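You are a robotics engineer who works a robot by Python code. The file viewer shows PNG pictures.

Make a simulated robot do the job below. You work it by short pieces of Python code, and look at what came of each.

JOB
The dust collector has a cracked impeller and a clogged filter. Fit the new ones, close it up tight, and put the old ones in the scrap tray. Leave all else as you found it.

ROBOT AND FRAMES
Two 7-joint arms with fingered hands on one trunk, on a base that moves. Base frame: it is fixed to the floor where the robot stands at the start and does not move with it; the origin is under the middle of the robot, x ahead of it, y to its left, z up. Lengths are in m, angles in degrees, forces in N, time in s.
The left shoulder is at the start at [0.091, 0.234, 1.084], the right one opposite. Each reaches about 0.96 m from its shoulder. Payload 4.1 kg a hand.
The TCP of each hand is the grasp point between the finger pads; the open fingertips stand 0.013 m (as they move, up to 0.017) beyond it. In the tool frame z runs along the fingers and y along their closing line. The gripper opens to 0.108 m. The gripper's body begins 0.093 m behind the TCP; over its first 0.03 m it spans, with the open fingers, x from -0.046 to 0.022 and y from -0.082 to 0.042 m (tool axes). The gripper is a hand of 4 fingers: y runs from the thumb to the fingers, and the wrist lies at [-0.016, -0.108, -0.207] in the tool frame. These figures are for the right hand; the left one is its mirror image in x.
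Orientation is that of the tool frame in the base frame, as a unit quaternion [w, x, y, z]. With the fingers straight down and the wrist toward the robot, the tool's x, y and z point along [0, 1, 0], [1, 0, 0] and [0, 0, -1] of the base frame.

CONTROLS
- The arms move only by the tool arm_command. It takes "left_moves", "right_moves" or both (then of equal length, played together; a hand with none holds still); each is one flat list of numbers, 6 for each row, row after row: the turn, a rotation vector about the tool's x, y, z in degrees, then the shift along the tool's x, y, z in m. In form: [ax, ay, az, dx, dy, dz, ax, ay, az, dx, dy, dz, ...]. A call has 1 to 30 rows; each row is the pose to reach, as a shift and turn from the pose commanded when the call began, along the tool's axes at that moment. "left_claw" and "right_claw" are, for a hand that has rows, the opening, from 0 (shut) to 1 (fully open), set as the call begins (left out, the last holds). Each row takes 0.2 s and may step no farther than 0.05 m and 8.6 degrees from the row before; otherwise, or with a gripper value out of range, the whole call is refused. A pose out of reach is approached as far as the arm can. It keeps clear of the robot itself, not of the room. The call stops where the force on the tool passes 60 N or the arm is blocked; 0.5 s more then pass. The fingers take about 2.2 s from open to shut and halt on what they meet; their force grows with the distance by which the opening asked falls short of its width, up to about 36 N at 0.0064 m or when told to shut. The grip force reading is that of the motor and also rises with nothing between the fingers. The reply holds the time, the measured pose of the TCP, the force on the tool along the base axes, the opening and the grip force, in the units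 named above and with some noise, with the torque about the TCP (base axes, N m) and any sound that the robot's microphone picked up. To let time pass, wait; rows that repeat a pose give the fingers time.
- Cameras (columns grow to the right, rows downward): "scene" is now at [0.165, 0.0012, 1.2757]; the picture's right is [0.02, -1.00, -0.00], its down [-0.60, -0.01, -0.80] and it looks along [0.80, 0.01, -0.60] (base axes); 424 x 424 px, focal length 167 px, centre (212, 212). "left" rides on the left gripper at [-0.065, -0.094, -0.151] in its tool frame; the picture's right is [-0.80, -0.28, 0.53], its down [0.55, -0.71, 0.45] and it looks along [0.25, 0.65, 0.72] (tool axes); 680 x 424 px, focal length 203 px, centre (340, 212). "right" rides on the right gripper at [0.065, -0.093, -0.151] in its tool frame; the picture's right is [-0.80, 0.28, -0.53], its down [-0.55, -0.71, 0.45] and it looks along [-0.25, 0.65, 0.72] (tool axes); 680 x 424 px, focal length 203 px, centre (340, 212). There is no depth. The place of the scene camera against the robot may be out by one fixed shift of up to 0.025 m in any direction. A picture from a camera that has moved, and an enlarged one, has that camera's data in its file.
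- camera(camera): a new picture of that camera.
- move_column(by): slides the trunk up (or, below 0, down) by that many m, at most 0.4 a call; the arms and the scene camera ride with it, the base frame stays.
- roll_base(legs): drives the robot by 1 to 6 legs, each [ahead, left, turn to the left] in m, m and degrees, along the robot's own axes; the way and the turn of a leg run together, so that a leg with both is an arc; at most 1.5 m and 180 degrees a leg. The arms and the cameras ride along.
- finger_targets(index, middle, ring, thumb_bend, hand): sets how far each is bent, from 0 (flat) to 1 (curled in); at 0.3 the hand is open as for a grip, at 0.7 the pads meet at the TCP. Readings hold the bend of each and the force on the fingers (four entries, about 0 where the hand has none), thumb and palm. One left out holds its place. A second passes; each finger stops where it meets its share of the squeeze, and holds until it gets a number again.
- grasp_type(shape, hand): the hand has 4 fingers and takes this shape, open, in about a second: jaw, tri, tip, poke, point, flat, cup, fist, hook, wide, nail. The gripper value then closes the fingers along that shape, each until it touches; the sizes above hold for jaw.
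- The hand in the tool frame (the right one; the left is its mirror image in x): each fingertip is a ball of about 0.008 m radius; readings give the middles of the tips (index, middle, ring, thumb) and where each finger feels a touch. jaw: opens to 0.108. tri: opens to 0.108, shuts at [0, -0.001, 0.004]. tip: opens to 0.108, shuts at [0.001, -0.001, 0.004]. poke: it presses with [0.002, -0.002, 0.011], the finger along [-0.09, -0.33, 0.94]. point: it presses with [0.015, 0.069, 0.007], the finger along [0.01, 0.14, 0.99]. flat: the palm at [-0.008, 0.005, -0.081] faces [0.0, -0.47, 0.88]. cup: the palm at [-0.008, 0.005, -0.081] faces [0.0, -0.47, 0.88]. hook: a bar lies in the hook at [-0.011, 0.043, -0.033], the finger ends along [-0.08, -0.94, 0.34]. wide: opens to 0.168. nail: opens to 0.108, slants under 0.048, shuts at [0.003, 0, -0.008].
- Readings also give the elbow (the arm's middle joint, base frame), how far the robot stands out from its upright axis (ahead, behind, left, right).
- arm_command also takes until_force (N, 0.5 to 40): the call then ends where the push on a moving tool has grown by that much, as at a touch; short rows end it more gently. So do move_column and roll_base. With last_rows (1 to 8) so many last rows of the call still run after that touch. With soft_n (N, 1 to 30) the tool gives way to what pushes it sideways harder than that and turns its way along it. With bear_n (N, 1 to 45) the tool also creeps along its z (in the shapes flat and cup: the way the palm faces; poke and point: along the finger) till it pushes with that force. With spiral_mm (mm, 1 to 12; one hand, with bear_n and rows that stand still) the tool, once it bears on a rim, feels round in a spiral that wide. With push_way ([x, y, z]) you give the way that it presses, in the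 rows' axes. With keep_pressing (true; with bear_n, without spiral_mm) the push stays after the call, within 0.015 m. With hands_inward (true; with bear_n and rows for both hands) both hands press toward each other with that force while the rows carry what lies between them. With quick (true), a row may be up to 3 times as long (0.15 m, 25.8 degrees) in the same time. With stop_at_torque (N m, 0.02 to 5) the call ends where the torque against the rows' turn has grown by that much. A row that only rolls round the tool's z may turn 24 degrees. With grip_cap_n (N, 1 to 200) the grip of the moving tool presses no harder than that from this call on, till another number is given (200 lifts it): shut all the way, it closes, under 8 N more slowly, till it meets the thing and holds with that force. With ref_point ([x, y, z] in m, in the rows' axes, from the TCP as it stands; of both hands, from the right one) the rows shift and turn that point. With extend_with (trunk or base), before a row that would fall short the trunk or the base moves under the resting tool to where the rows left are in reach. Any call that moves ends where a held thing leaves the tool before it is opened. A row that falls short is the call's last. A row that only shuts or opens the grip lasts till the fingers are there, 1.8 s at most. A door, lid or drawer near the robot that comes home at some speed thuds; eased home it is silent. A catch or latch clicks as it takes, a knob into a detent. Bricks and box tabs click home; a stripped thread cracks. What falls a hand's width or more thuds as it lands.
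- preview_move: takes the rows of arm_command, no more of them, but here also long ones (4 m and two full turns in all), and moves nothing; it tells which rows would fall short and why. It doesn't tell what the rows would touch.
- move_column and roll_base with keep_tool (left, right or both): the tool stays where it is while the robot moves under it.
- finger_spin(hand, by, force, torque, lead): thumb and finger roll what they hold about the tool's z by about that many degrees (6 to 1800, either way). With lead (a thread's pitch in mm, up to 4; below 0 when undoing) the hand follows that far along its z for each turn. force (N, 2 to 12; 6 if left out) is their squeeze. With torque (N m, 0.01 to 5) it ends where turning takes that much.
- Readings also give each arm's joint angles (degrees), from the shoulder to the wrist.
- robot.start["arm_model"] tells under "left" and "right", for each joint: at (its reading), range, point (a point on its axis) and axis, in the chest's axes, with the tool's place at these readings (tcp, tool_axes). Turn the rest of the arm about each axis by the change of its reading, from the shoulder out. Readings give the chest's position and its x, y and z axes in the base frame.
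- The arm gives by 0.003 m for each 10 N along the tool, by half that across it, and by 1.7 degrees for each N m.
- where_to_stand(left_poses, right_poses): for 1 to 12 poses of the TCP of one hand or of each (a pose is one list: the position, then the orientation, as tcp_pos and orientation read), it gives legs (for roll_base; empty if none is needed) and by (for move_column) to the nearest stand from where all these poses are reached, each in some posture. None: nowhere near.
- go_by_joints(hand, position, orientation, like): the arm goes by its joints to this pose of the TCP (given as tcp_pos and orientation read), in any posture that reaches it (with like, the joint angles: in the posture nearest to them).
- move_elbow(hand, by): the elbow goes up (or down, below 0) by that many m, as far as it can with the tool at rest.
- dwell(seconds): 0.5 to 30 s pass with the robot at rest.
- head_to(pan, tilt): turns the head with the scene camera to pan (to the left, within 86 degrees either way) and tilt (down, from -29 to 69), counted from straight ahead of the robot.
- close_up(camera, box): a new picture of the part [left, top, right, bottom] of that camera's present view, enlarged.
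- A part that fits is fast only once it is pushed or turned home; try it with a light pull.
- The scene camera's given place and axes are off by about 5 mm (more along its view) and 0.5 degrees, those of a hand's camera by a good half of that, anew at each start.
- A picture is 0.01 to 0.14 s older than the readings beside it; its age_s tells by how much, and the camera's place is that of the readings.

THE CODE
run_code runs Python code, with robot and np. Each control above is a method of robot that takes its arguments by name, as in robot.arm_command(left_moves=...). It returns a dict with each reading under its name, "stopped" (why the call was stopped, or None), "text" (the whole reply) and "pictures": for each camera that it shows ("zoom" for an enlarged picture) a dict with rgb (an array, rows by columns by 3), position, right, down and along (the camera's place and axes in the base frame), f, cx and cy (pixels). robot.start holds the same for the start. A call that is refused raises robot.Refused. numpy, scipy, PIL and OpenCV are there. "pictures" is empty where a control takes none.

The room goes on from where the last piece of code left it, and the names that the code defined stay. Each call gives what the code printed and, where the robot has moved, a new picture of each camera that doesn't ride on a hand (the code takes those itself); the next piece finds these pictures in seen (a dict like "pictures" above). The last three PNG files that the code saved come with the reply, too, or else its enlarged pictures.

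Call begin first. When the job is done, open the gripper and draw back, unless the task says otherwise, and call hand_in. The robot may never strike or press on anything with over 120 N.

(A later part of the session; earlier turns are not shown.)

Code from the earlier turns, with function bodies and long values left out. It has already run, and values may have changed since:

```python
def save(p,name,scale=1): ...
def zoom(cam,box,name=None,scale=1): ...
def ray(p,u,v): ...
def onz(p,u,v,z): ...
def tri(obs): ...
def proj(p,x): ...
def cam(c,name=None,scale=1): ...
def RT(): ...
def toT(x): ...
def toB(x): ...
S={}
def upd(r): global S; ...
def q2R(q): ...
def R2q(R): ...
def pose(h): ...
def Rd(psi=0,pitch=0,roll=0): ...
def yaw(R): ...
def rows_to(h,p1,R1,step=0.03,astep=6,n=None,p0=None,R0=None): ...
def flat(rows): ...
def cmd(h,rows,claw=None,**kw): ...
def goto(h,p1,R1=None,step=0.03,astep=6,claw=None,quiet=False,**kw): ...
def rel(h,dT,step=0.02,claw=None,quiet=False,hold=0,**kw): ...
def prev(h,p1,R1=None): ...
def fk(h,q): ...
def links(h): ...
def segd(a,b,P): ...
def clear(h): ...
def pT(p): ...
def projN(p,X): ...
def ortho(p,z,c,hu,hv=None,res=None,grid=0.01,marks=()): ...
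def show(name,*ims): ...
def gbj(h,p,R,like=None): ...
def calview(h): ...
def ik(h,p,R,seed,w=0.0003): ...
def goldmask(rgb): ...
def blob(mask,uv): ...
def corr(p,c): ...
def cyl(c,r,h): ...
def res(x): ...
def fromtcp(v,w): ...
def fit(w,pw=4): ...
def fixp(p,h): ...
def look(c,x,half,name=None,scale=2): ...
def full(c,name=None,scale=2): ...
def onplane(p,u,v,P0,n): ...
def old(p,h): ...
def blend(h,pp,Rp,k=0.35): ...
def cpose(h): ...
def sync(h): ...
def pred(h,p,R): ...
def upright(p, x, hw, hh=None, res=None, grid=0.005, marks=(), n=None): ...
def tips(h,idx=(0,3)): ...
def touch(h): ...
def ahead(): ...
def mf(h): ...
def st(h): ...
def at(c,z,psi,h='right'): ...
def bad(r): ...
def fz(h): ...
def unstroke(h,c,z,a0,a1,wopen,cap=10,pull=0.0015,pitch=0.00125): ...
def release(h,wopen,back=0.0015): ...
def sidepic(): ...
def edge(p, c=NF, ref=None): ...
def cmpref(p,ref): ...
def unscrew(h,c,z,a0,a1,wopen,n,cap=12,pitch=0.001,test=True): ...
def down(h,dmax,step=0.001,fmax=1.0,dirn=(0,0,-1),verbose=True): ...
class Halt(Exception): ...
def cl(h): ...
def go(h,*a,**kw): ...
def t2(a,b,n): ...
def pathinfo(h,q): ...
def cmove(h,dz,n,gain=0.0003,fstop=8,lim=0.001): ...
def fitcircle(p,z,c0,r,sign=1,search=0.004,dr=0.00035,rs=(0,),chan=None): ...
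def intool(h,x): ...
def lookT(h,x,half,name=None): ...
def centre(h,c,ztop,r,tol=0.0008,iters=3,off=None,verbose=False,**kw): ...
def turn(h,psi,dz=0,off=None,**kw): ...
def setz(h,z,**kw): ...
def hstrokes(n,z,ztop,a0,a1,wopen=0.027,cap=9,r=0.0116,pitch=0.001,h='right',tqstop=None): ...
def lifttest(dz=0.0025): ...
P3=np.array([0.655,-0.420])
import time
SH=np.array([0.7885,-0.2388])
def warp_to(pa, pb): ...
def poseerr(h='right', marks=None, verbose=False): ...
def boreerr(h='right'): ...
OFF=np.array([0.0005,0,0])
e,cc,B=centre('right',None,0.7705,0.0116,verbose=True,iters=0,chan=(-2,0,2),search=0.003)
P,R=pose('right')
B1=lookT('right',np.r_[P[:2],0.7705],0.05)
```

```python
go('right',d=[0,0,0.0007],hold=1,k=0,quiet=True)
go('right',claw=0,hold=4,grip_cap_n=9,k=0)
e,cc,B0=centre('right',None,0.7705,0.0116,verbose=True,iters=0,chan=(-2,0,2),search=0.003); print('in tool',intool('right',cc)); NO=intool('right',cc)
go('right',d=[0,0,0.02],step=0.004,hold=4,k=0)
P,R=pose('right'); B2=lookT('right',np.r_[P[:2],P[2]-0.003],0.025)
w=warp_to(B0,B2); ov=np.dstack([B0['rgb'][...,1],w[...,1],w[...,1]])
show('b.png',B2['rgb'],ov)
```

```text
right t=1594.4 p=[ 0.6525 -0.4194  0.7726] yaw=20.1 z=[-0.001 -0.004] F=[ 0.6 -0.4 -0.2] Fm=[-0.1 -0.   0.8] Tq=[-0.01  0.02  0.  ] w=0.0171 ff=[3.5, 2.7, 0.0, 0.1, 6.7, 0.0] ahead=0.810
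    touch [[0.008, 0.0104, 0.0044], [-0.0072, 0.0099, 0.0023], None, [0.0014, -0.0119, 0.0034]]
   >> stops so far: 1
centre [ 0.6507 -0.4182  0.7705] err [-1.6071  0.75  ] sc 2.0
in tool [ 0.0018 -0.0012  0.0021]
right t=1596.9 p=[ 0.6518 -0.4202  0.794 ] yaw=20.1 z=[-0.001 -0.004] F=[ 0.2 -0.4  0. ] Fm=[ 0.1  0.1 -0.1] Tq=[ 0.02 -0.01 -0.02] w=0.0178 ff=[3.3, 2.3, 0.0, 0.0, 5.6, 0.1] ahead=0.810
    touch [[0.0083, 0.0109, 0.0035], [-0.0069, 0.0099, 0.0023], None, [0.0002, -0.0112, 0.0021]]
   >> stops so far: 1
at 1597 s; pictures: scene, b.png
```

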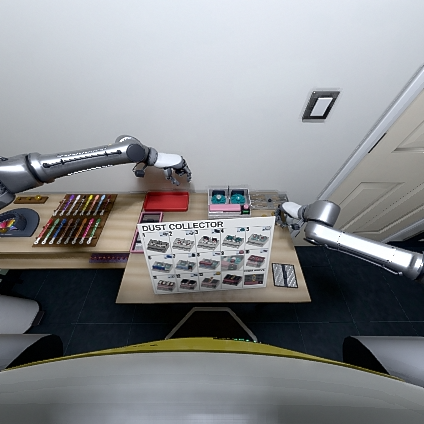

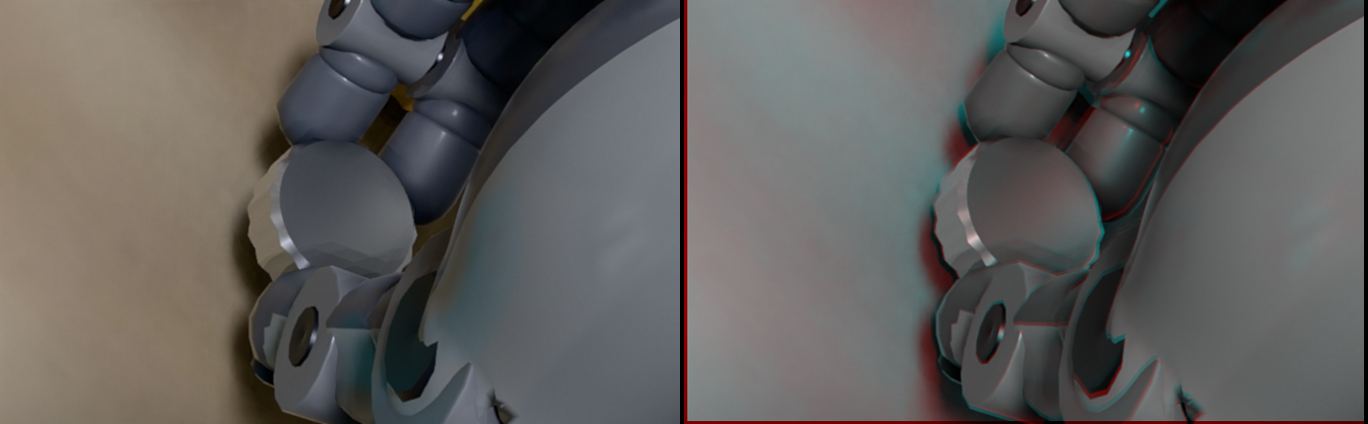

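```python
go('right',d=[0,0,0.09],step=0.02,hold=1); clear('right')
turn('right',33,hold=1); clear('right')
for psi in (35,15,-8): pred('right',*at(SH,0.817,psi))
go('right',*at(SH+[-0.04,-0.08],0.89,33),step=0.015,hold=1); clear('right')
for psi in (35,15,-8): pred('right',*at(SH,0.817,psi))
```

```text
right t=1598.6 p=[ 0.6506 -0.4219  0.8843] yaw=20.1 z=[-0.001 -0.004] F=[ 0.1 -0.3 -0.4] Fm=[ 0.1 -0.3 -0.4] Tq=[ 0.   -0.02  0.01] w=0.0183 ff=[3.6, 2.1, 0.0, 0.1, 5.6, 0.0] ahead=0.810
    touch [[0.0083, 0.0107, 0.0025], [-0.0065, 0.0094, 0.0021], None, [0.0007, -0.0103, 0.0017]]
   >> stops so far: 1
right q [24.2, 71.3, -53.6, 121.5, 32.1, -46.3, 48.3] elb [ 0.29 -0.68  1.17] wr [ 0.55 -0.47  1.09] board d: upper 0.41 fore 0.19 hand 0.17
right q [29.6, 74.6, -58.8, 119.4, 44.5, -36.8, 31.5] elb [ 0.3  -0.69  1.19] wr [ 0.57 -0.49  1.09] board d: upper 0.41 fore 0.21 hand 0.18
pred right [ 46.  41. -67.  89.  42. -43.  30.] err 0.0000 elb [ 0.45 -0.53  1.1 ] wr [ 0.71 -0.31  1.02] board d: upper 0.25 fore 0.13 hand 0.18
pred right [ 42.  37. -62.  90.  25. -55.  53.] err 0.0000 elb [ 0.44 -0.51  1.06] wr [ 0.69 -0.28  1.02] board d: upper 0.23 fore 0.10 hand 0.16
pred right [ 41.  31. -61.  89.  15. -71.  75.] err 0.0000 elb [ 0.44 -0.48  1.04] wr [ 0.68 -0.24  1.02] board d: upper 0.20 fore 0.07 hand 0.16
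right t=1602.6 p=[ 0.7491 -0.3188  0.8905] yaw=33.0 z=[0.001 0.004] F=[0.  0.1 0.2] Fm=[0.  0.1 0.2] Tq=[-0.02 -0.   -0.06] w=0.0169 ff=[3.4, 2.0, 0.0, 0.1, 5.3, 0.0] ahead=0.810
    touch [[0.0078, 0.0114, 0.0044], [-0.0065, 0.0103, 0.0018], None, [-0.0004, -0.0113, 0.0017]]
   >> stops so far: 1
right q [43.4, 57.1, -61.9, 107.2, 46.0, -46.8, 32.4] elb [ 0.41 -0.61  1.15] wr [ 0.66 -0.39  1.1 ] board d: upper 0.34 fore 0.18 hand 0.18
pred right [ 46.  41. -66.  89.  42. -43.  29.] err 0.0000 elb [ 0.45 -0.53  1.09] wr [ 0.71 -0.31  1.02] board d: upper 0.25 fore 0.13 hand 0.18
pred right [ 42.  37. -62.  90.  25. -55.  53.] err 0.0000 elb [ 0.44 -0.51  1.06] wr [ 0.69 -0.28  1.02] board d: upper 0.23 fore 0.10 hand 0.16
pred right [ 41.  31. -61.  89.  15. -71.  75.] err 0.0000 elb [ 0.44 -0.48  1.04] wr [ 0.68 -0.24  1.02] board d: upper 0.20 fore 0.07 hand 0.16
at 1603 s; pictures: scene
```

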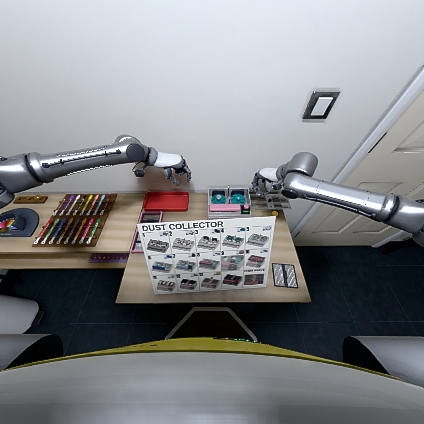

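```python
go('right',*at(SH,0.885,22),step=0.015,hold=1); clear('right')
upd(robot.move_elbow(hand='right',by=0.12)); st('right'); clear('right'); sync('right')
for psi in (35,15,-8): pred('right',*at(SH,0.817,psi))
P,R=pose('right'); B2=lookT('right',np.r_[P[:2],P[2]-0.003],0.025)
w=warp_to(B0,B2); ov=np.dstack([B0['rgb'][...,1],w[...,1],w[...,1]])
show('b.png',B2['rgb'],ov)
```

```text
right t=1604.5 p=[ 0.7878 -0.2372  0.8859] yaw=21.9 z=[0.001 0.002] F=[0.8 0.1 0.2] Fm=[0.8 0.1 0.2] Tq=[-0.01  0.   -0.04] w=0.0182 ff=[3.6, 1.9, 0.0, 0.1, 5.7, 0.0] ahead=0.849
    touch [[0.0087, 0.0106, 0.0023], [-0.0064, 0.0101, 0.0025], None, [-0.0008, -0.011, 0.0024]]
   >> stops so far: 1
right q [46.2, 42.5, -61.2, 99.6, 34.1, -58.2, 47.1] elb [ 0.45 -0.54  1.1 ] wr [ 0.69 -0.29  1.09] board d: upper 0.26 fore 0.13 hand 0.18
right t=1605.8 p=[ 0.7879 -0.2374  0.8858] yaw=21.9 z=[0.003 0.   ] F=[-0.1 -0.1  0.6] Fm=[-0.1 -0.1  0.6] Tq=[ 0.02  0.04 -0.02] w=0.0176 ff=[5.1, 2.6, 0.0, 0.0, 7.7, 0.1] ahead=0.849
    touch [[0.0075, 0.0122, 0.0038], [-0.0066, 0.0097, 0.0017], None, [0.0005, -0.011, 0.0018]]
   >> stops so far: 1
right q [68.0, 50.1, -95.4, 99.9, 32.8, -40.7, 73.6] elb [ 0.5  -0.54  1.23] wr [ 0.69 -0.29  1.09] board d: upper 0.31 fore 0.16 hand 0.17
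pred right [  66.   46. -102.   88.   35.  -24.   62.] err 0.0000 elb [ 0.51 -0.53  1.2 ] wr [ 0.71 -0.31  1.02] board d: upper 0.28 fore 0.15 hand 0.18
pred right [ 61.  44. -94.  91.  26. -42.  80.] err 0.0000 elb [ 0.5  -0.52  1.17] wr [ 0.69 -0.28  1.02] board d: upper 0.27 fore 0.13 hand 0.16
pred right [ 60.  40. -92.  92.  25. -61.  99.] err 0.0000 elb [ 0.5  -0.5   1.15] wr [ 0.68 -0.24  1.02] board d: upper 0.24 fore 0.11 hand 0.16
at 1606 s; pictures: scene, b.png
```

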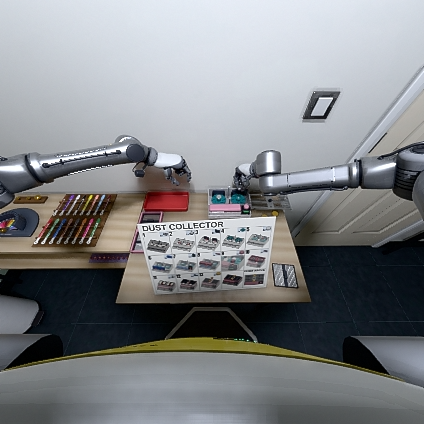

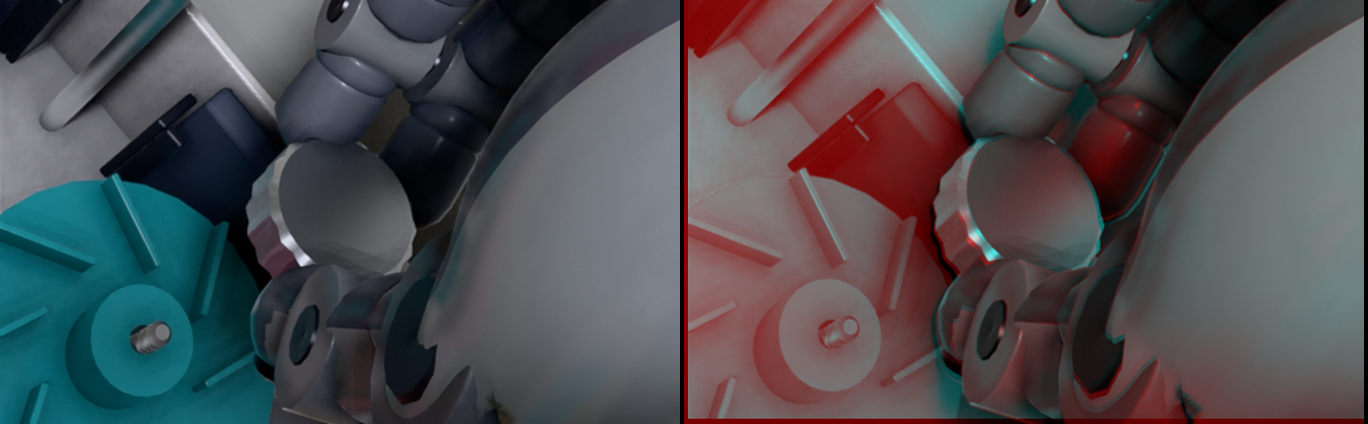

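```python
go('right',*at(SH,0.85,30),step=0.01,hold=1,quiet=True)
go('right',*at(SH,0.829,30),step=0.006,hold=4); clear('right')
P,R=pose('right'); B2=lookT('right',np.r_[P[:2],0.815],0.025)
L=look('left',np.r_[SH,0.815],0.025)
cn_,r_,s_=fitcircle(B2,P[2]-0.002,P,0.0116,sign=0,search=0.003); print('nut',cn_,s_,intool('right',cn_))
ch,rh,sh=fitcircle(B2,0.802,SH,0.011,sign=1,chan=(0,1,0),search=0.003); print('hub',ch,sh)
show('b.png',upright(B2,np.r_[SH,0.815],0.025,marks=[cn_,np.r_[ch[:2],0.8103]]),upright(L,np.r_[SH,0.815],0.025,marks=[cn_,np.r_[ch[:2],0.8103]]))
show('c.png',ortho(B2,cn_[2],cn_,0.02,marks=[np.r_[cn_[:2],0.0116],np.r_[cn_[:2],0.0128]]),ortho(B2,0.802,ch,0.02,marks=[np.r_[ch[:2],0.011]]))
```

```text
right t=1609.4 p=[ 0.7905 -0.2399  0.8279] yaw=30.0 z=[-0.002 -0.003] F=[ 0.2  0.8 -0.3] Fm=[ 0.1  0.2 -0. ] Tq=[-0.02 -0.    0.04] w=0.0177 ff=[5.5, 2.4, 0.0, 0.1, 7.4, 0.1] ahead=0.850
    touch [[0.0068, 0.0114, 0.0029], [-0.007, 0.0091, 0.001], None, [-0.0004, -0.0105, 0.0017]]
   >> stops so far: 1
right q [64.3, 46.7, -97.1, 91.5, 32.7, -30.7, 64.9] elb [ 0.5  -0.53  1.19] wr [ 0.7  -0.31  1.04] board d: upper 0.28 fore 0.15 hand 0.17
nut [ 0.7907 -0.2395  0.8259] 4.25386 [0.0002 0.0004 0.002 ]
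hub [ 0.7895 -0.2385  0.802 ] 1.7491158
at 1609 s; pictures: scene, b.png, c.png
```

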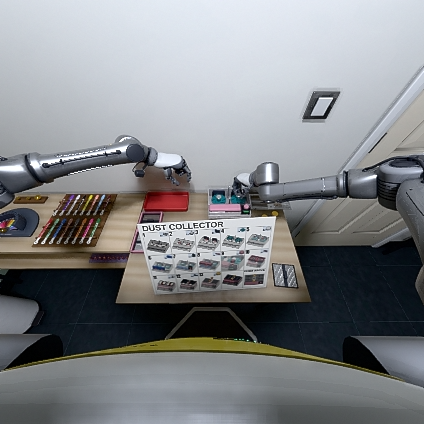

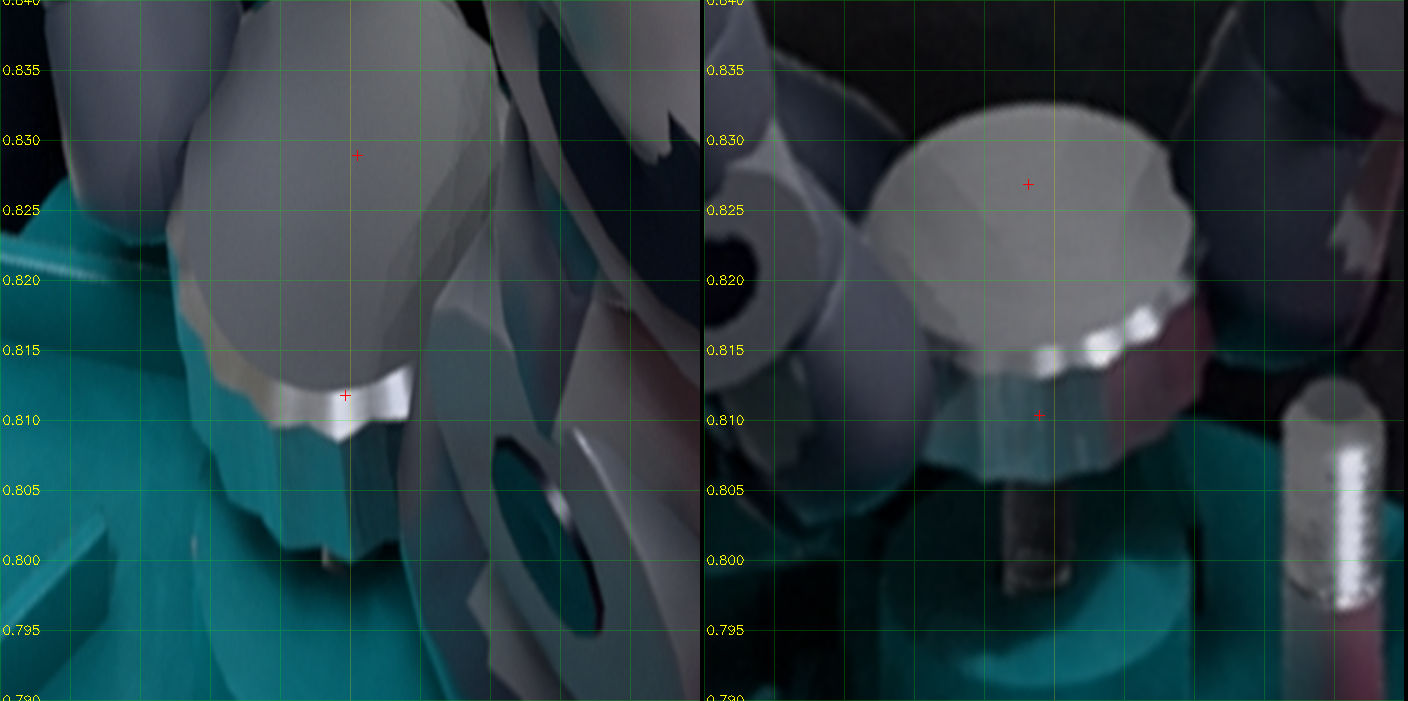

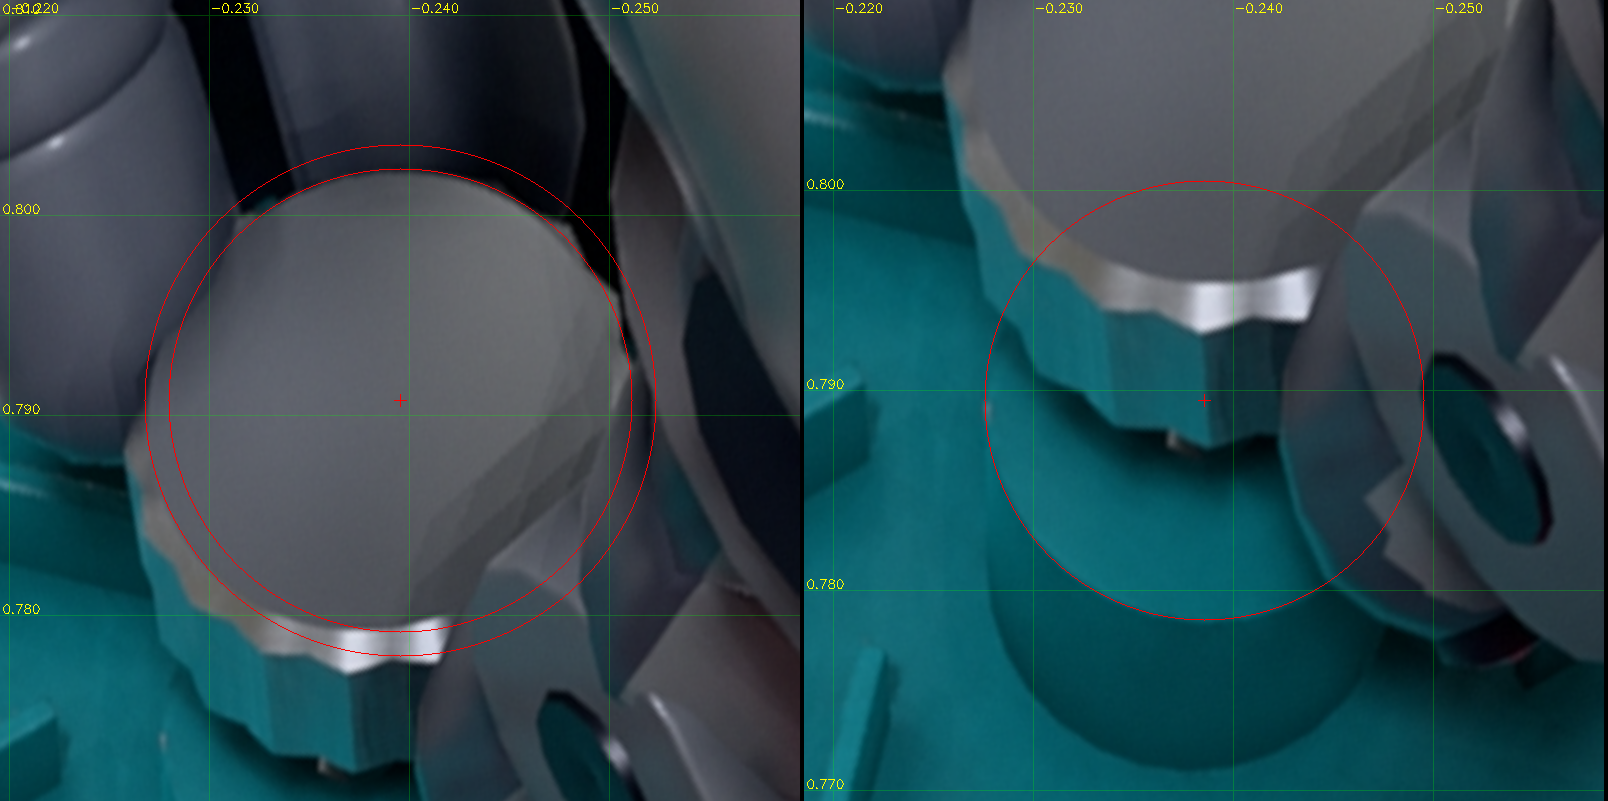

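```python
go('right',d=[-0.0008,0.0004,0],hold=1,k=0,quiet=True)
hit=down('right',0.014,step=0.001,fmax=1.0)
P,R=pose('right'); B2=lookT('right',np.r_[P[:2],0.815],0.025)
L=look('left',np.r_[SH,0.815],0.025)
show('b.png',upright(B2,np.r_[SH,0.815],0.025),upright(L,np.r_[SH,0.815],0.025))
```

```text
down [(0.8235, 0.3), (0.8241, 0.5), (0.8223, 0.3), (0.8219, 0.6), (0.8209, 0.4), (0.8196, 0.1), (0.8189, 0.2), (0.8172, 1.2)] cmd [ 0.7886 -0.2391  0.8176] hit True
right t=1623.7 p=[ 0.7876 -0.2392  0.8172] yaw=29.9 z=[-0.002 -0.003] F=[1.9 1.  1. ] Fm=[ 1.1 -0.1  1. ] Tq=[ 0.02 -0.04  0.01] w=0.0169 ff=[4.4, 2.3, 0.0, 0.0, 5.4, 0.0] ahead=0.849
    touch [[0.0094, 0.0112, 0.0036], [-0.0063, 0.011, 0.0036], None, [0.0, -0.011, 0.0018]]
   >> stops so far: 1
at 1624 s; pictures: scene, b.png
```

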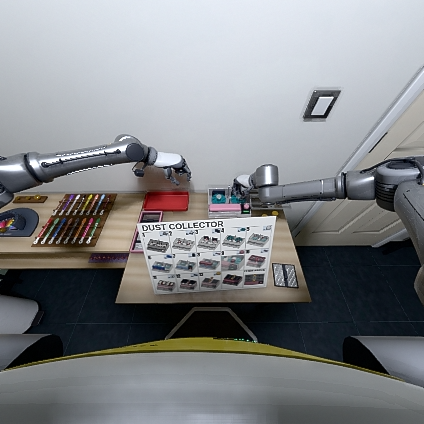

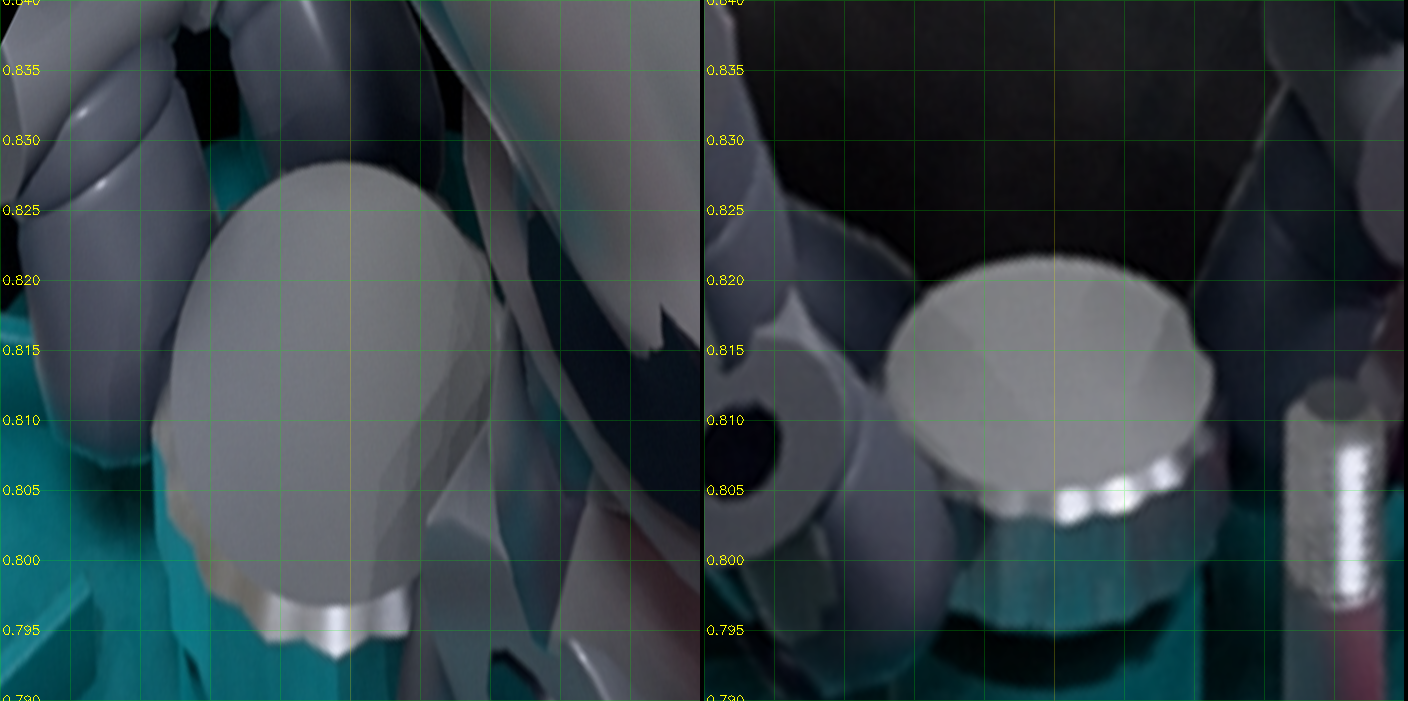

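```python
go('right',d=[0.0006,0,-0.0005],hold=3,k=0)
Bs0=lookT('right',np.r_[SH,0.80],0.045)
r=turn('right',-8,dz=-0.0003,astep=4,hold=3); st('right'); clear('right')
Bs1=lookT('right',np.r_[SH,0.80],0.045)
L=look('left',np.r_[SH,0.81],0.04)
show('b.png',ortho(Bs0,0.794,SH,0.045,res=0.00015),ortho(Bs1,0.794,SH,0.045,res=0.00015),upright(L,np.r_[SH,0.81],0.04,res=0.000135))
```

```text
right t=1625.0 p=[ 0.788  -0.2393  0.8168] yaw=30.0 z=[-0.004 -0.002] F=[ 1.3 -0.   1.3] Fm=[ 1.5 -0.   1.6] Tq=[ 0.05 -0.   -0.01] w=0.0155 ff=[5.7, 3.1, 0.0, 0.0, 7.7, 0.1] ahead=0.849
    touch [[0.0078, 0.0112, 0.0042], [-0.0059, 0.0089, 0.0026], None, [0.0012, -0.0109, 0.0023]]
   >> stops so far: 1
right t=1628.3 p=[ 0.7886 -0.2385  0.8161] yaw=-8.1 z=[-0.001  0.002] F=[-0.2 -0.9  0.9] Fm=[-0.2 -0.5  1. ] Tq=[ 0.   -0.03 -0.03] w=0.0155 ff=[5.5, 2.6, 0.0, 0.1, 7.5, 0.0] ahead=0.846
    touch [[0.0077, 0.0099, 0.0043], [-0.0056, 0.0089, 0.0036], None, [0.001, -0.0117, 0.0016]]
   >> stops so far: 1
right q [56.9, 39.8, -87.2, 92.3, 23.4, -63.0, 96.2] elb [ 0.49 -0.51  1.14] wr [ 0.68 -0.24  1.03] board d: upper 0.24 fore 0.10 hand 0.15
at 1628 s; pictures: scene, b.png
```

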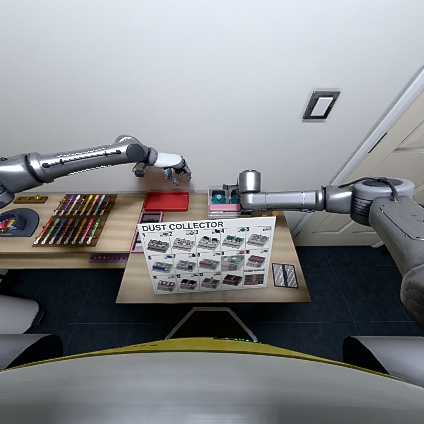

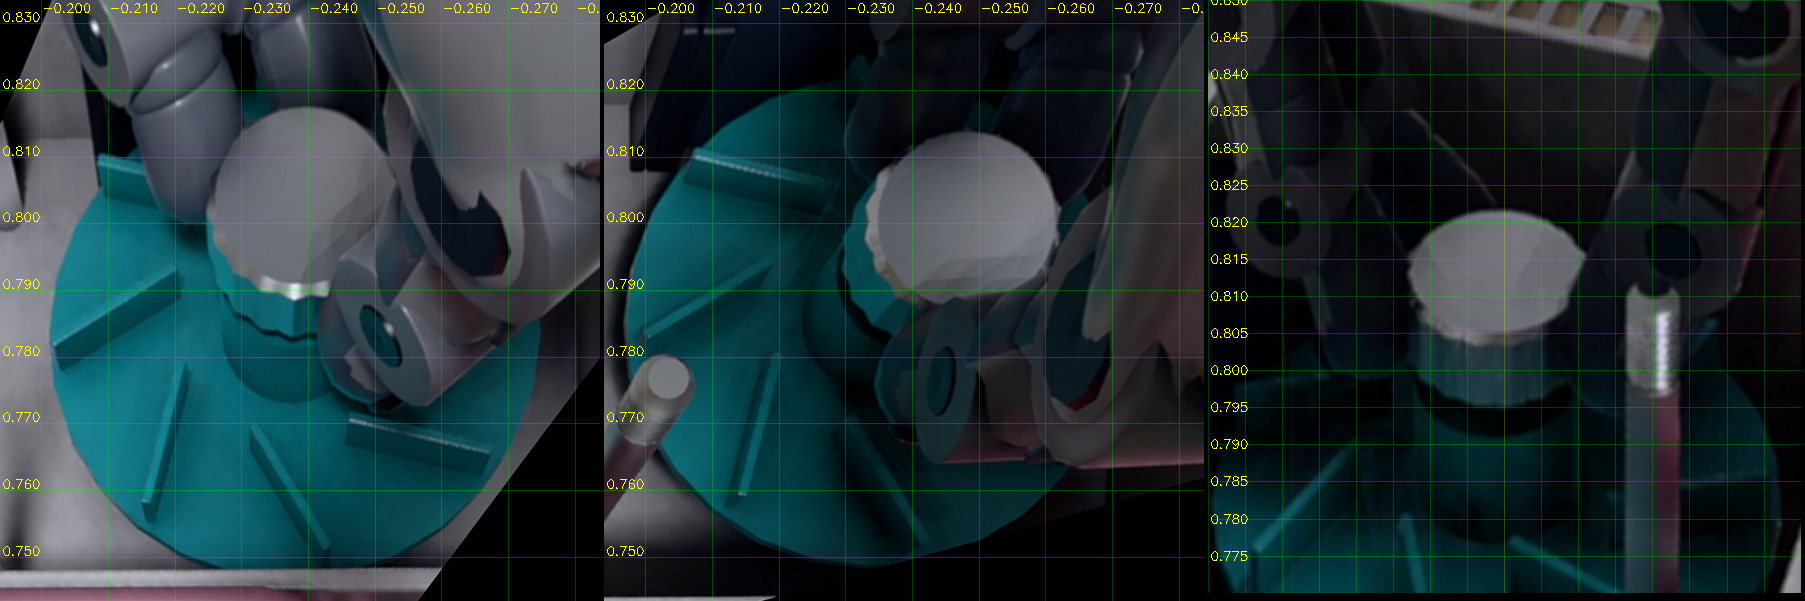

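```python
def tqz(h,n=6):
    v=[]
    for i in range(n):
        upd(robot.dwell(seconds=0.5)); v.append(toT(S[h+'_torque'])[2])
    return float(np.mean(v)),float(np.std(v))
def hs2(n,z,ztop,a0=35,a1=-8,wopen=0.027,cap=9,r=0.0116,pitch=0.0008,h='right',tq=0.12,**kw):
    done=0
    for i in range(n):
        go(h,claw=wopen/0.108,hold=2,k=0,quiet=True)
        rr=turn(h,a0,dz=setz(h,z),astep=8,hold=2); ffo=S[h+'_finger forces']
        if bad(rr): return 'bad',z,ztop,done
        e0,cc,B=centre(h,None,ztop,r,tol=0.0011,iters=2,search=0.003,**kw)
        if np.linalg.norm(e0)>0.002: print('not centred',e0); return 'off',z,ztop,done
        go(h,claw=0,hold=2,grip_cap_n=cap,k=0,quiet=True); ff0=S[h+'_finger forces']
        dz=-pitch*abs(a1-a0)/360; y0=yaw(pose(h)[1])
        rr=turn(h,a1,dz=dz,astep=5,hold=3,stop_at_torque=tq); z+=dz; ztop+=dz; y1=yaw(pose(h)[1]); done+=abs(y1-y0)
        e1,cc,B=centre(h,None,ztop,r,iters=0,search=0.003,**kw); ff=S[h+'_finger forces']
        print('z %.4f'%pose(h)[0][2],'y %.0f'%y1,'open',max(ffo),'e0',(e0*1000).round(1),'e1',(e1*1000).round(1),'c',cc[:2],'F',mf(h).round(1),'tq %.2f'%toT(S[h+'_torque'])[2],'ff',ff0[:2],ff0[4],'->',ff[:2],ff[4],'w',S[h+'_grip_width'])
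        if rr['stopped']: return 'stopped: '+str(rr['stopped']),z,ztop,done
        if bad(rr) or np.linalg.norm(e1)>0.0035 or ff[4]<1.5: return 'slip',z,ztop,done
    return 'more',z,ztop,done
LL=[look('left',np.r_[SH,0.81],0.025)]
t0=time.time()
res=hs2(6,0.8168,0.8155); print(res,time.time()-t0); tot=38+res[3]
LL.append(look('left',np.r_[SH,0.81],0.025))
show('b.png',*[upright(l,np.r_[SH,0.806],0.025) for l in LL[-2:]])
```

```text
z 0.8179 y -8 open 0.1 e0 [-0.2  0.1] e1 [ 2.3 -1.7] c [ 0.79   -0.2398] F [-0.3 -0.2  0.3] tq 0.02 ff [5.2, 3.0] 9.2 -> [5.5, 2.9] 8.8 w 0.0169
z 0.8161 y -8 open 0.1 e0 [-0.4  0.6] e1 [ 0.1 -0.7] c [ 0.7896 -0.2399] F [ 0.3 -0.9  0.2] tq 0.03 ff [4.4, 1.6] 5.8 -> [5.4, 1.9] 7.2 w 0.0156
z 0.8160 y -8 open 0.2 e0 [-0.9 -0.3] e1 [ 0.3 -1.6] c [ 0.7893 -0.2398] F [ 0.8 -0.6  0.4] tq 0.03 ff [2.5, 2.7] 5.2 -> [2.7, 3.7] 4.4 w 0.0174
z 0.8163 y -8 open 0.1 e0 [-0.5 -0.2] e1 [ 0.9 -2.3] c [ 0.7888 -0.2394] F [ 0.3 -0.4 -0.2] tq 0.03 ff [2.7, 3.3] 5.6 -> [2.5, 3.5] 5.1 w 0.0169
z 0.8166 y -8 open 0.1 e0 [-0.6 -0. ] e1 [ 1.4 -1.7] c [ 0.7908 -0.2412] F [ 0.6 -0.2  0.1] tq 0.03 ff [4.0, 5.4] 9.1 -> [4.1, 5.7] 8.6 w 0.0162
z 0.8155 y -8 open 0.1 e0 [0.  0.4] e1 [ 0.  -1.4] c [ 0.7886 -0.2393] F [ 1.2 -0.3 -0.2] tq 0.03 ff [1.7, 4.0] 5.3 -> [4.2, 5.5] 7.2 w 0.0178
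('more', 0.8162266666666669, 0.8149266666666669, np.float64(256.4907206973935)) 138.24986624717712
at 1679 s; pictures: scene, b.png
```

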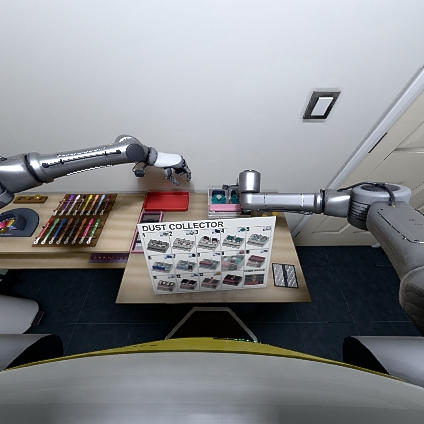

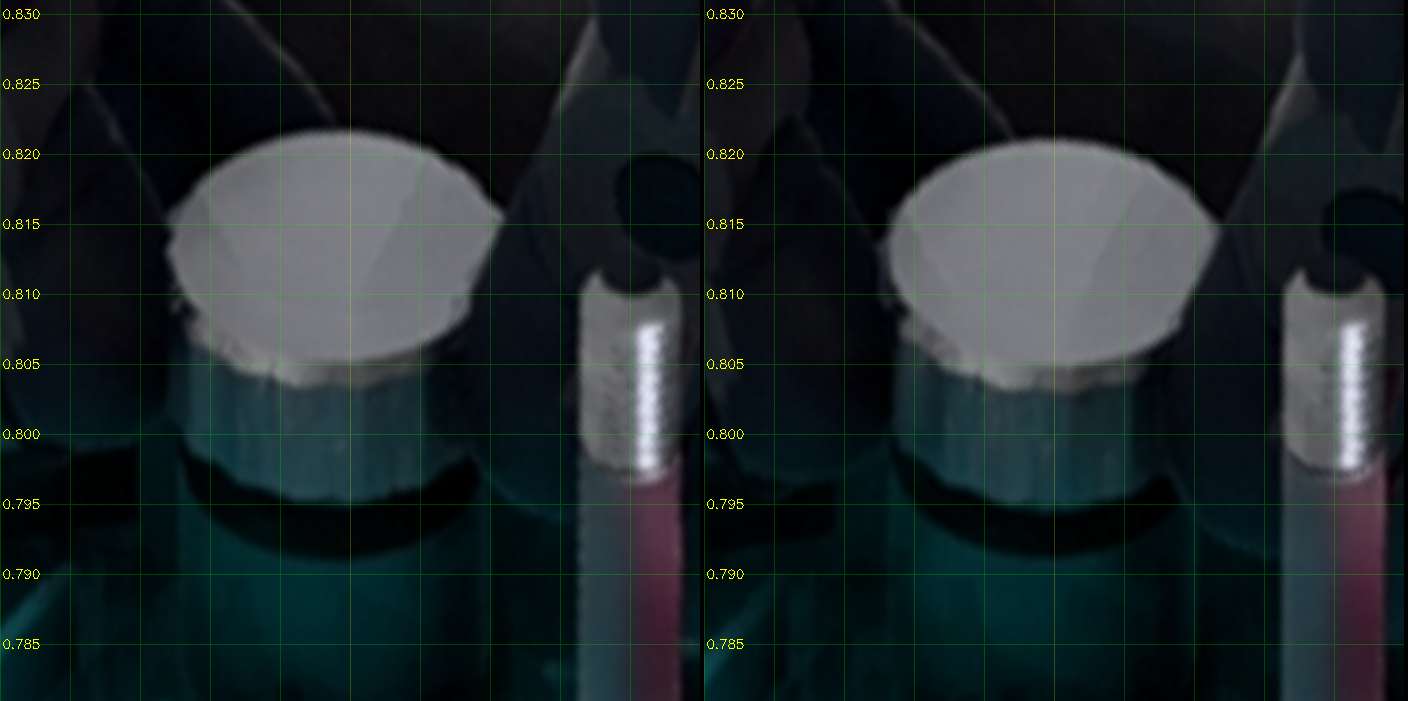

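```python
res=hs2(12,res[1],res[2]); tot+=res[3]; print(res,tot)
LL.append(look('left',np.r_[SH,0.81],0.025))
show('b.png',*[upright(l,np.r_[SH,0.806],0.025) for l in LL[-2:]])
```

```text
z 0.8156 y -8 open 0.1 e0 [-0.9  0.2] e1 [ 1.4 -1.1] c [ 0.7896 -0.239 ] F [ 0.1 -0.6  0.2] tq 0.00 ff [4.2, 3.9] 7.7 -> [4.7, 4.6] 7.4 w 0.0176
z 0.8161 y -8 open 0.1 e0 [-0.5  0.9] e1 [ 1.4 -1.6] c [ 0.7897 -0.2393] F [-0.2 -0.4 -0.1] tq 0.02 ff [4.4, 3.3] 7.2 -> [5.3, 4.1] 7.7 w 0.0162
z 0.8169 y -8 open 0.1 e0 [1.2 1.2] e1 [ 3.2 -2.7] c [ 0.7928 -0.2404] F [-0.3 -0.4  0.1] tq 0.02 ff [4.6, 3.1] 8.8 -> [5.4, 4.0] 8.6 w 0.0159
('slip', 0.8159400000000003, 0.8146400000000004, np.float64(128.66700954125815)) 423.15773023865165
at 1704 s; pictures: scene, b.png
```

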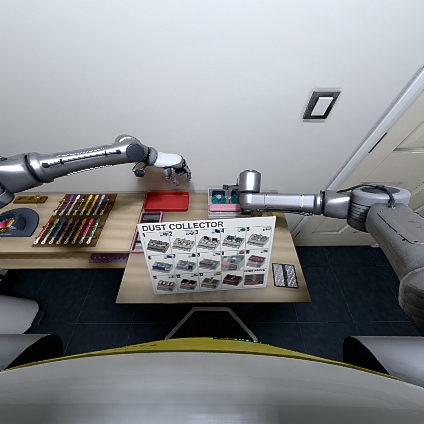

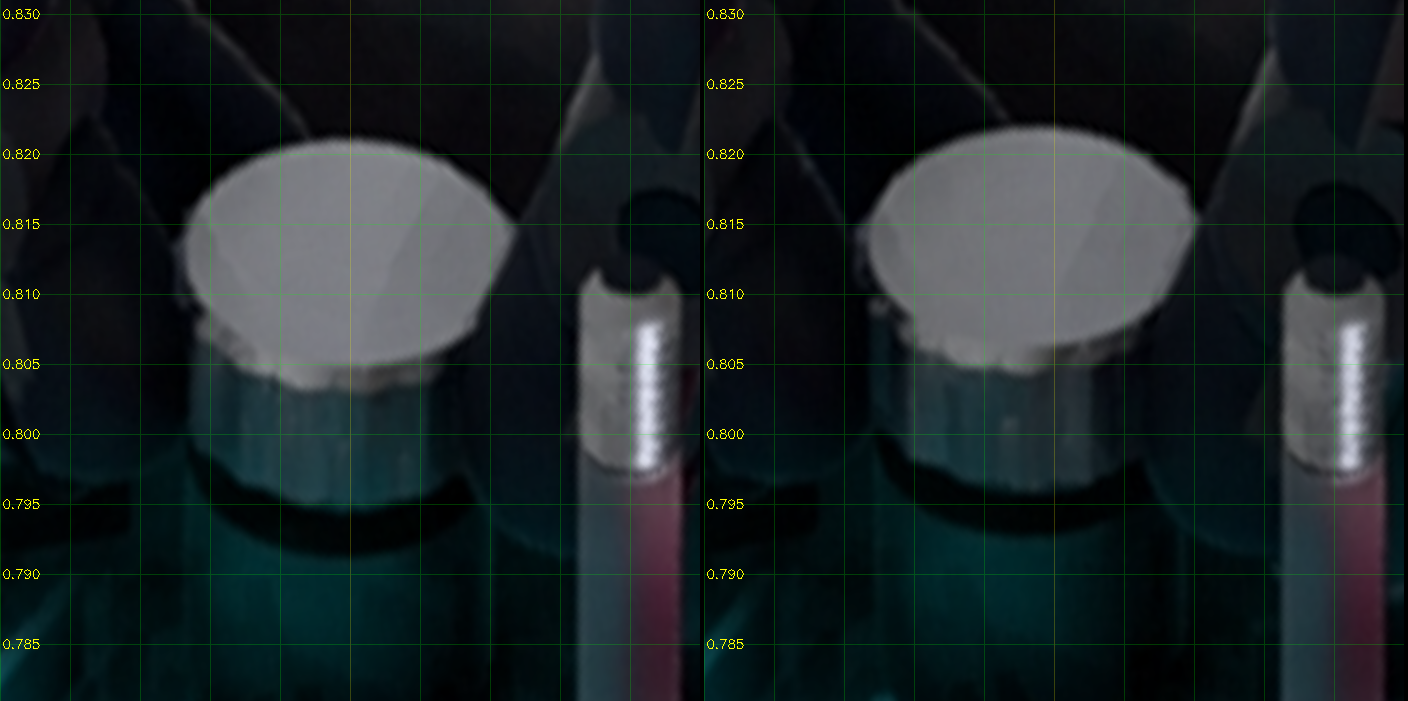

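```python
def hs2(n,z,ztop,a0=35,a1=-8,wopen=0.027,cap=9,r=0.0116,pitch=0.0008,h='right',tq=0.12,push=0.001,**kw):
    done=0
    for i in range(n):
        go(h,claw=wopen/0.108,hold=2,k=0,quiet=True)
        rr=turn(h,a0,dz=setz(h,z),astep=8,hold=2); ffo=S[h+'_finger forces']
        if bad(rr): return 'bad',z,ztop,done
        e0,cc0,B=centre(h,None,ztop,r,tol=0.0011,iters=2,search=0.003,**kw)
        if np.linalg.norm(e0)>0.002: print('not centred',e0); return 'off',z,ztop,done
        go(h,claw=0,hold=2,grip_cap_n=cap,k=0,quiet=True); ff0=S[h+'_finger forces']
        dz=-pitch*abs(a1-a0)/360; y0=yaw(pose(h)[1])
        rr=turn(h,a1,dz=dz-push,astep=5,hold=3,stop_at_torque=tq); z+=dz; ztop+=dz; y1=yaw(pose(h)[1]); done+=abs(y1-y0)
        e1,cc,B=centre(h,None,ztop,r,iters=0,search=0.003,**kw); ff=S[h+'_finger forces']
        print('z %.4f'%pose(h)[0][2],'y %.0f'%y1,'open',max(ffo),'c0',cc0[:2],'e0',(e0*1000).round(1),'e1',(e1*1000).round(1),'F',mf(h).round(1),'tq %.2f'%toT(S[h+'_torque'])[2],'ff',ff0[:2],ff0[4],'->',ff[:2],ff[4],'w',S[h+'_grip_width'])
        if rr['stopped']: return 'stopped: '+str(rr['stopped']),z,ztop,done
        if bad(rr) or np.linalg.norm(e1)>0.004 or ff[4]<1.5: return 'slip',z,ztop,done
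    return 'more',z,ztop,done
res=hs2(11,0.8162,0.8152); tot+=res[3]; print(res,tot)
LL.append(look('left',np.r_[SH,0.81],0.025))
show('b.png',*[upright(l,np.r_[SH,0.806],0.025) for l in LL[-2:]])
```

```text
z 0.8135 y -8 open 0.1 c0 [ 0.7901 -0.2377] e0 [0.5 0.7] e1 [-0.2  0.4] F [ 0.1 -0.8  0.4] tq -0.01 ff [5.5, 3.8] 8.7 -> [5.5, 4.2] 8.6 w 0.0162
z 0.8150 y -8 open 0.1 c0 [ 0.7886 -0.2374] e0 [-0.9  1.2] e1 [ 0.2 -0.1] F [-0.3  0.4  0.4] tq -0.02 ff [4.6, 2.6] 7.1 -> [6.3, 2.8] 8.4 w 0.0154
right q [53.2, 38.5, -81.7, 91.6, 22.2, -64.8, 91.4] elb [ 0.48 -0.5   1.12] wr [ 0.68 -0.24  1.03] board d: upper 0.23 fore 0.09 hand 0.15
Traceback (most recent call last):
  File "code131", line 17, in <module>
    res=hs2(11,0.8162,0.8152); tot+=res[3]; print(res,tot)
  File "code131", line 11, in hs2
    rr=turn(h,a1,dz=dz-push,astep=5,hold=3,stop_at_torque=tq); z+=dz; ztop+=dz; y1=yaw(pose(h)[1]); done+=abs(y1-y0)
  File "code84", line 5, in turn
    return go(h,c-R1@off+[0,0,dz],R1,**kw)
  File "code47", line 11, in go
    if c1<GUARD and c1<c0-0.001: clear(h); raise Halt('near board %.3f'%c1)
                                           ^^^^^^^^^^^^^^^^^^^^^^^^^^^^^^^^
Halt: near board 0.094
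at 1731 s; pictures: scene, 1874_zoom.png, 1878_zoom.png, 1881_zoom.png
```

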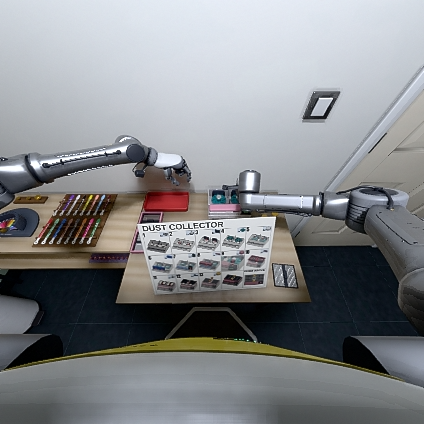

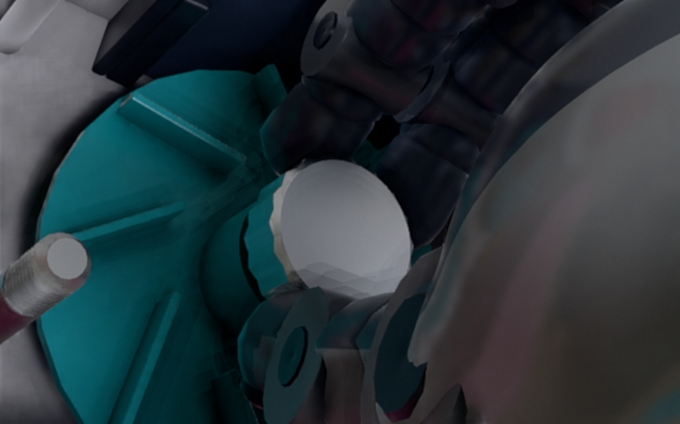

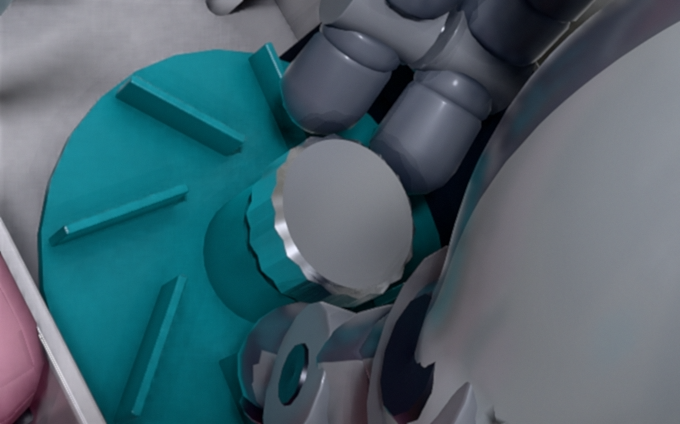

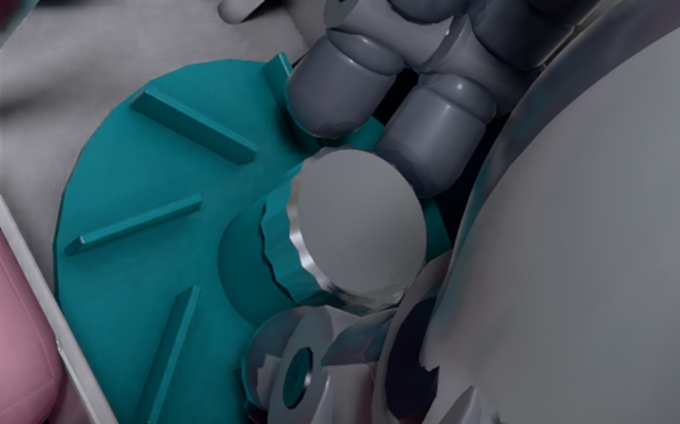

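```python
tot+=129
go('right',claw=0.027/0.108,hold=2,k=0,quiet=True)
turn('right',12,astep=6,hold=1); clear('right')
c0=cpose('right')
upd(robot.move_elbow(hand='right',by=0.06)); st('right'); clear('right'); print(cpose('right')[0])
res=hs2(10,0.8159,0.8149); tot+=res[3]; print(res,tot); clear('right')
LL.append(look('left',np.r_[SH,0.81],0.025))
show('b.png',*[upright(l,np.r_[SH,0.806],0.025) for l in LL[-2:]])
```

```text
right q [55.2, 43.2, -85.7, 92.2, 24.6, -47.7, 76.6] elb [ 0.48 -0.53  1.14] wr [ 0.68 -0.28  1.02] board d: upper 0.26 fore 0.11 hand 0.16
right t=1734.9 p=[ 0.7876 -0.2382  0.8149] yaw=12.1 z=[0.001 0.004] F=[-0.4  0.7  0.7] Fm=[-0.4  0.7  0.7] Tq=[-0.05 -0.04 -0.04] w=0.0278 ff=[0.0, 0.8, 0.0, 0.1, 0.0, 0.0] ahead=0.855
    touch [None, [-0.009, 0.0413, 0.0012], None, None]
   >> stops so far: 1
right q [67.9, 44.0, -105.2, 92.0, 22.4, -40.1, 94.5] elb [ 0.51 -0.51  1.2 ] wr [ 0.68 -0.28  1.02] board d: upper 0.27 fore 0.13 hand 0.16
[ 0.7881 -0.2369  0.8151]
z 0.8151 y -8 open 0.0 c0 [ 0.7872 -0.2373] e0 [-0.6  0.7] e1 [ 0.9 -0.5] F [ 1.1 -1.4  2.4] tq 0.02 ff [3.3, 3.4] 6.8 -> [4.9, 4.5] 7.8 w 0.0159
z 0.8157 y -8 open 0.1 c0 [ 0.7873 -0.2374] e0 [-0.4  0.3] e1 [ 0.6 -1.2] F [ 1.7 -0.9  2.2] tq 0.00 ff [5.3, 3.2] 7.7 -> [5.9, 3.6] 7.6 w 0.0169
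z 0.8150 y -8 open 0.1 c0 [ 0.7871 -0.2379] e0 [-0.5  0.5] e1 [ 1.1 -1.2] F [1.1 0.6 2.4] tq 0.02 ff [3.8, 3.5] 6.9 -> [4.8, 4.1] 7.5 w 0.0182
not centred [ 0.0019 -0.002 ]
('off', 0.8156133333333334, 0.8146133333333334, np.float64(128.5053937911137)) 680.6631240297654
right q [70.9, 45.0, -110.8, 87.3, 25.3, -19.1, 76.2] elb [ 0.52 -0.52  1.22] wr [ 0.71 -0.31  1.03] board d: upper 0.29 fore 0.16 hand 0.18
at 1764 s; pictures: scene, b.png
```

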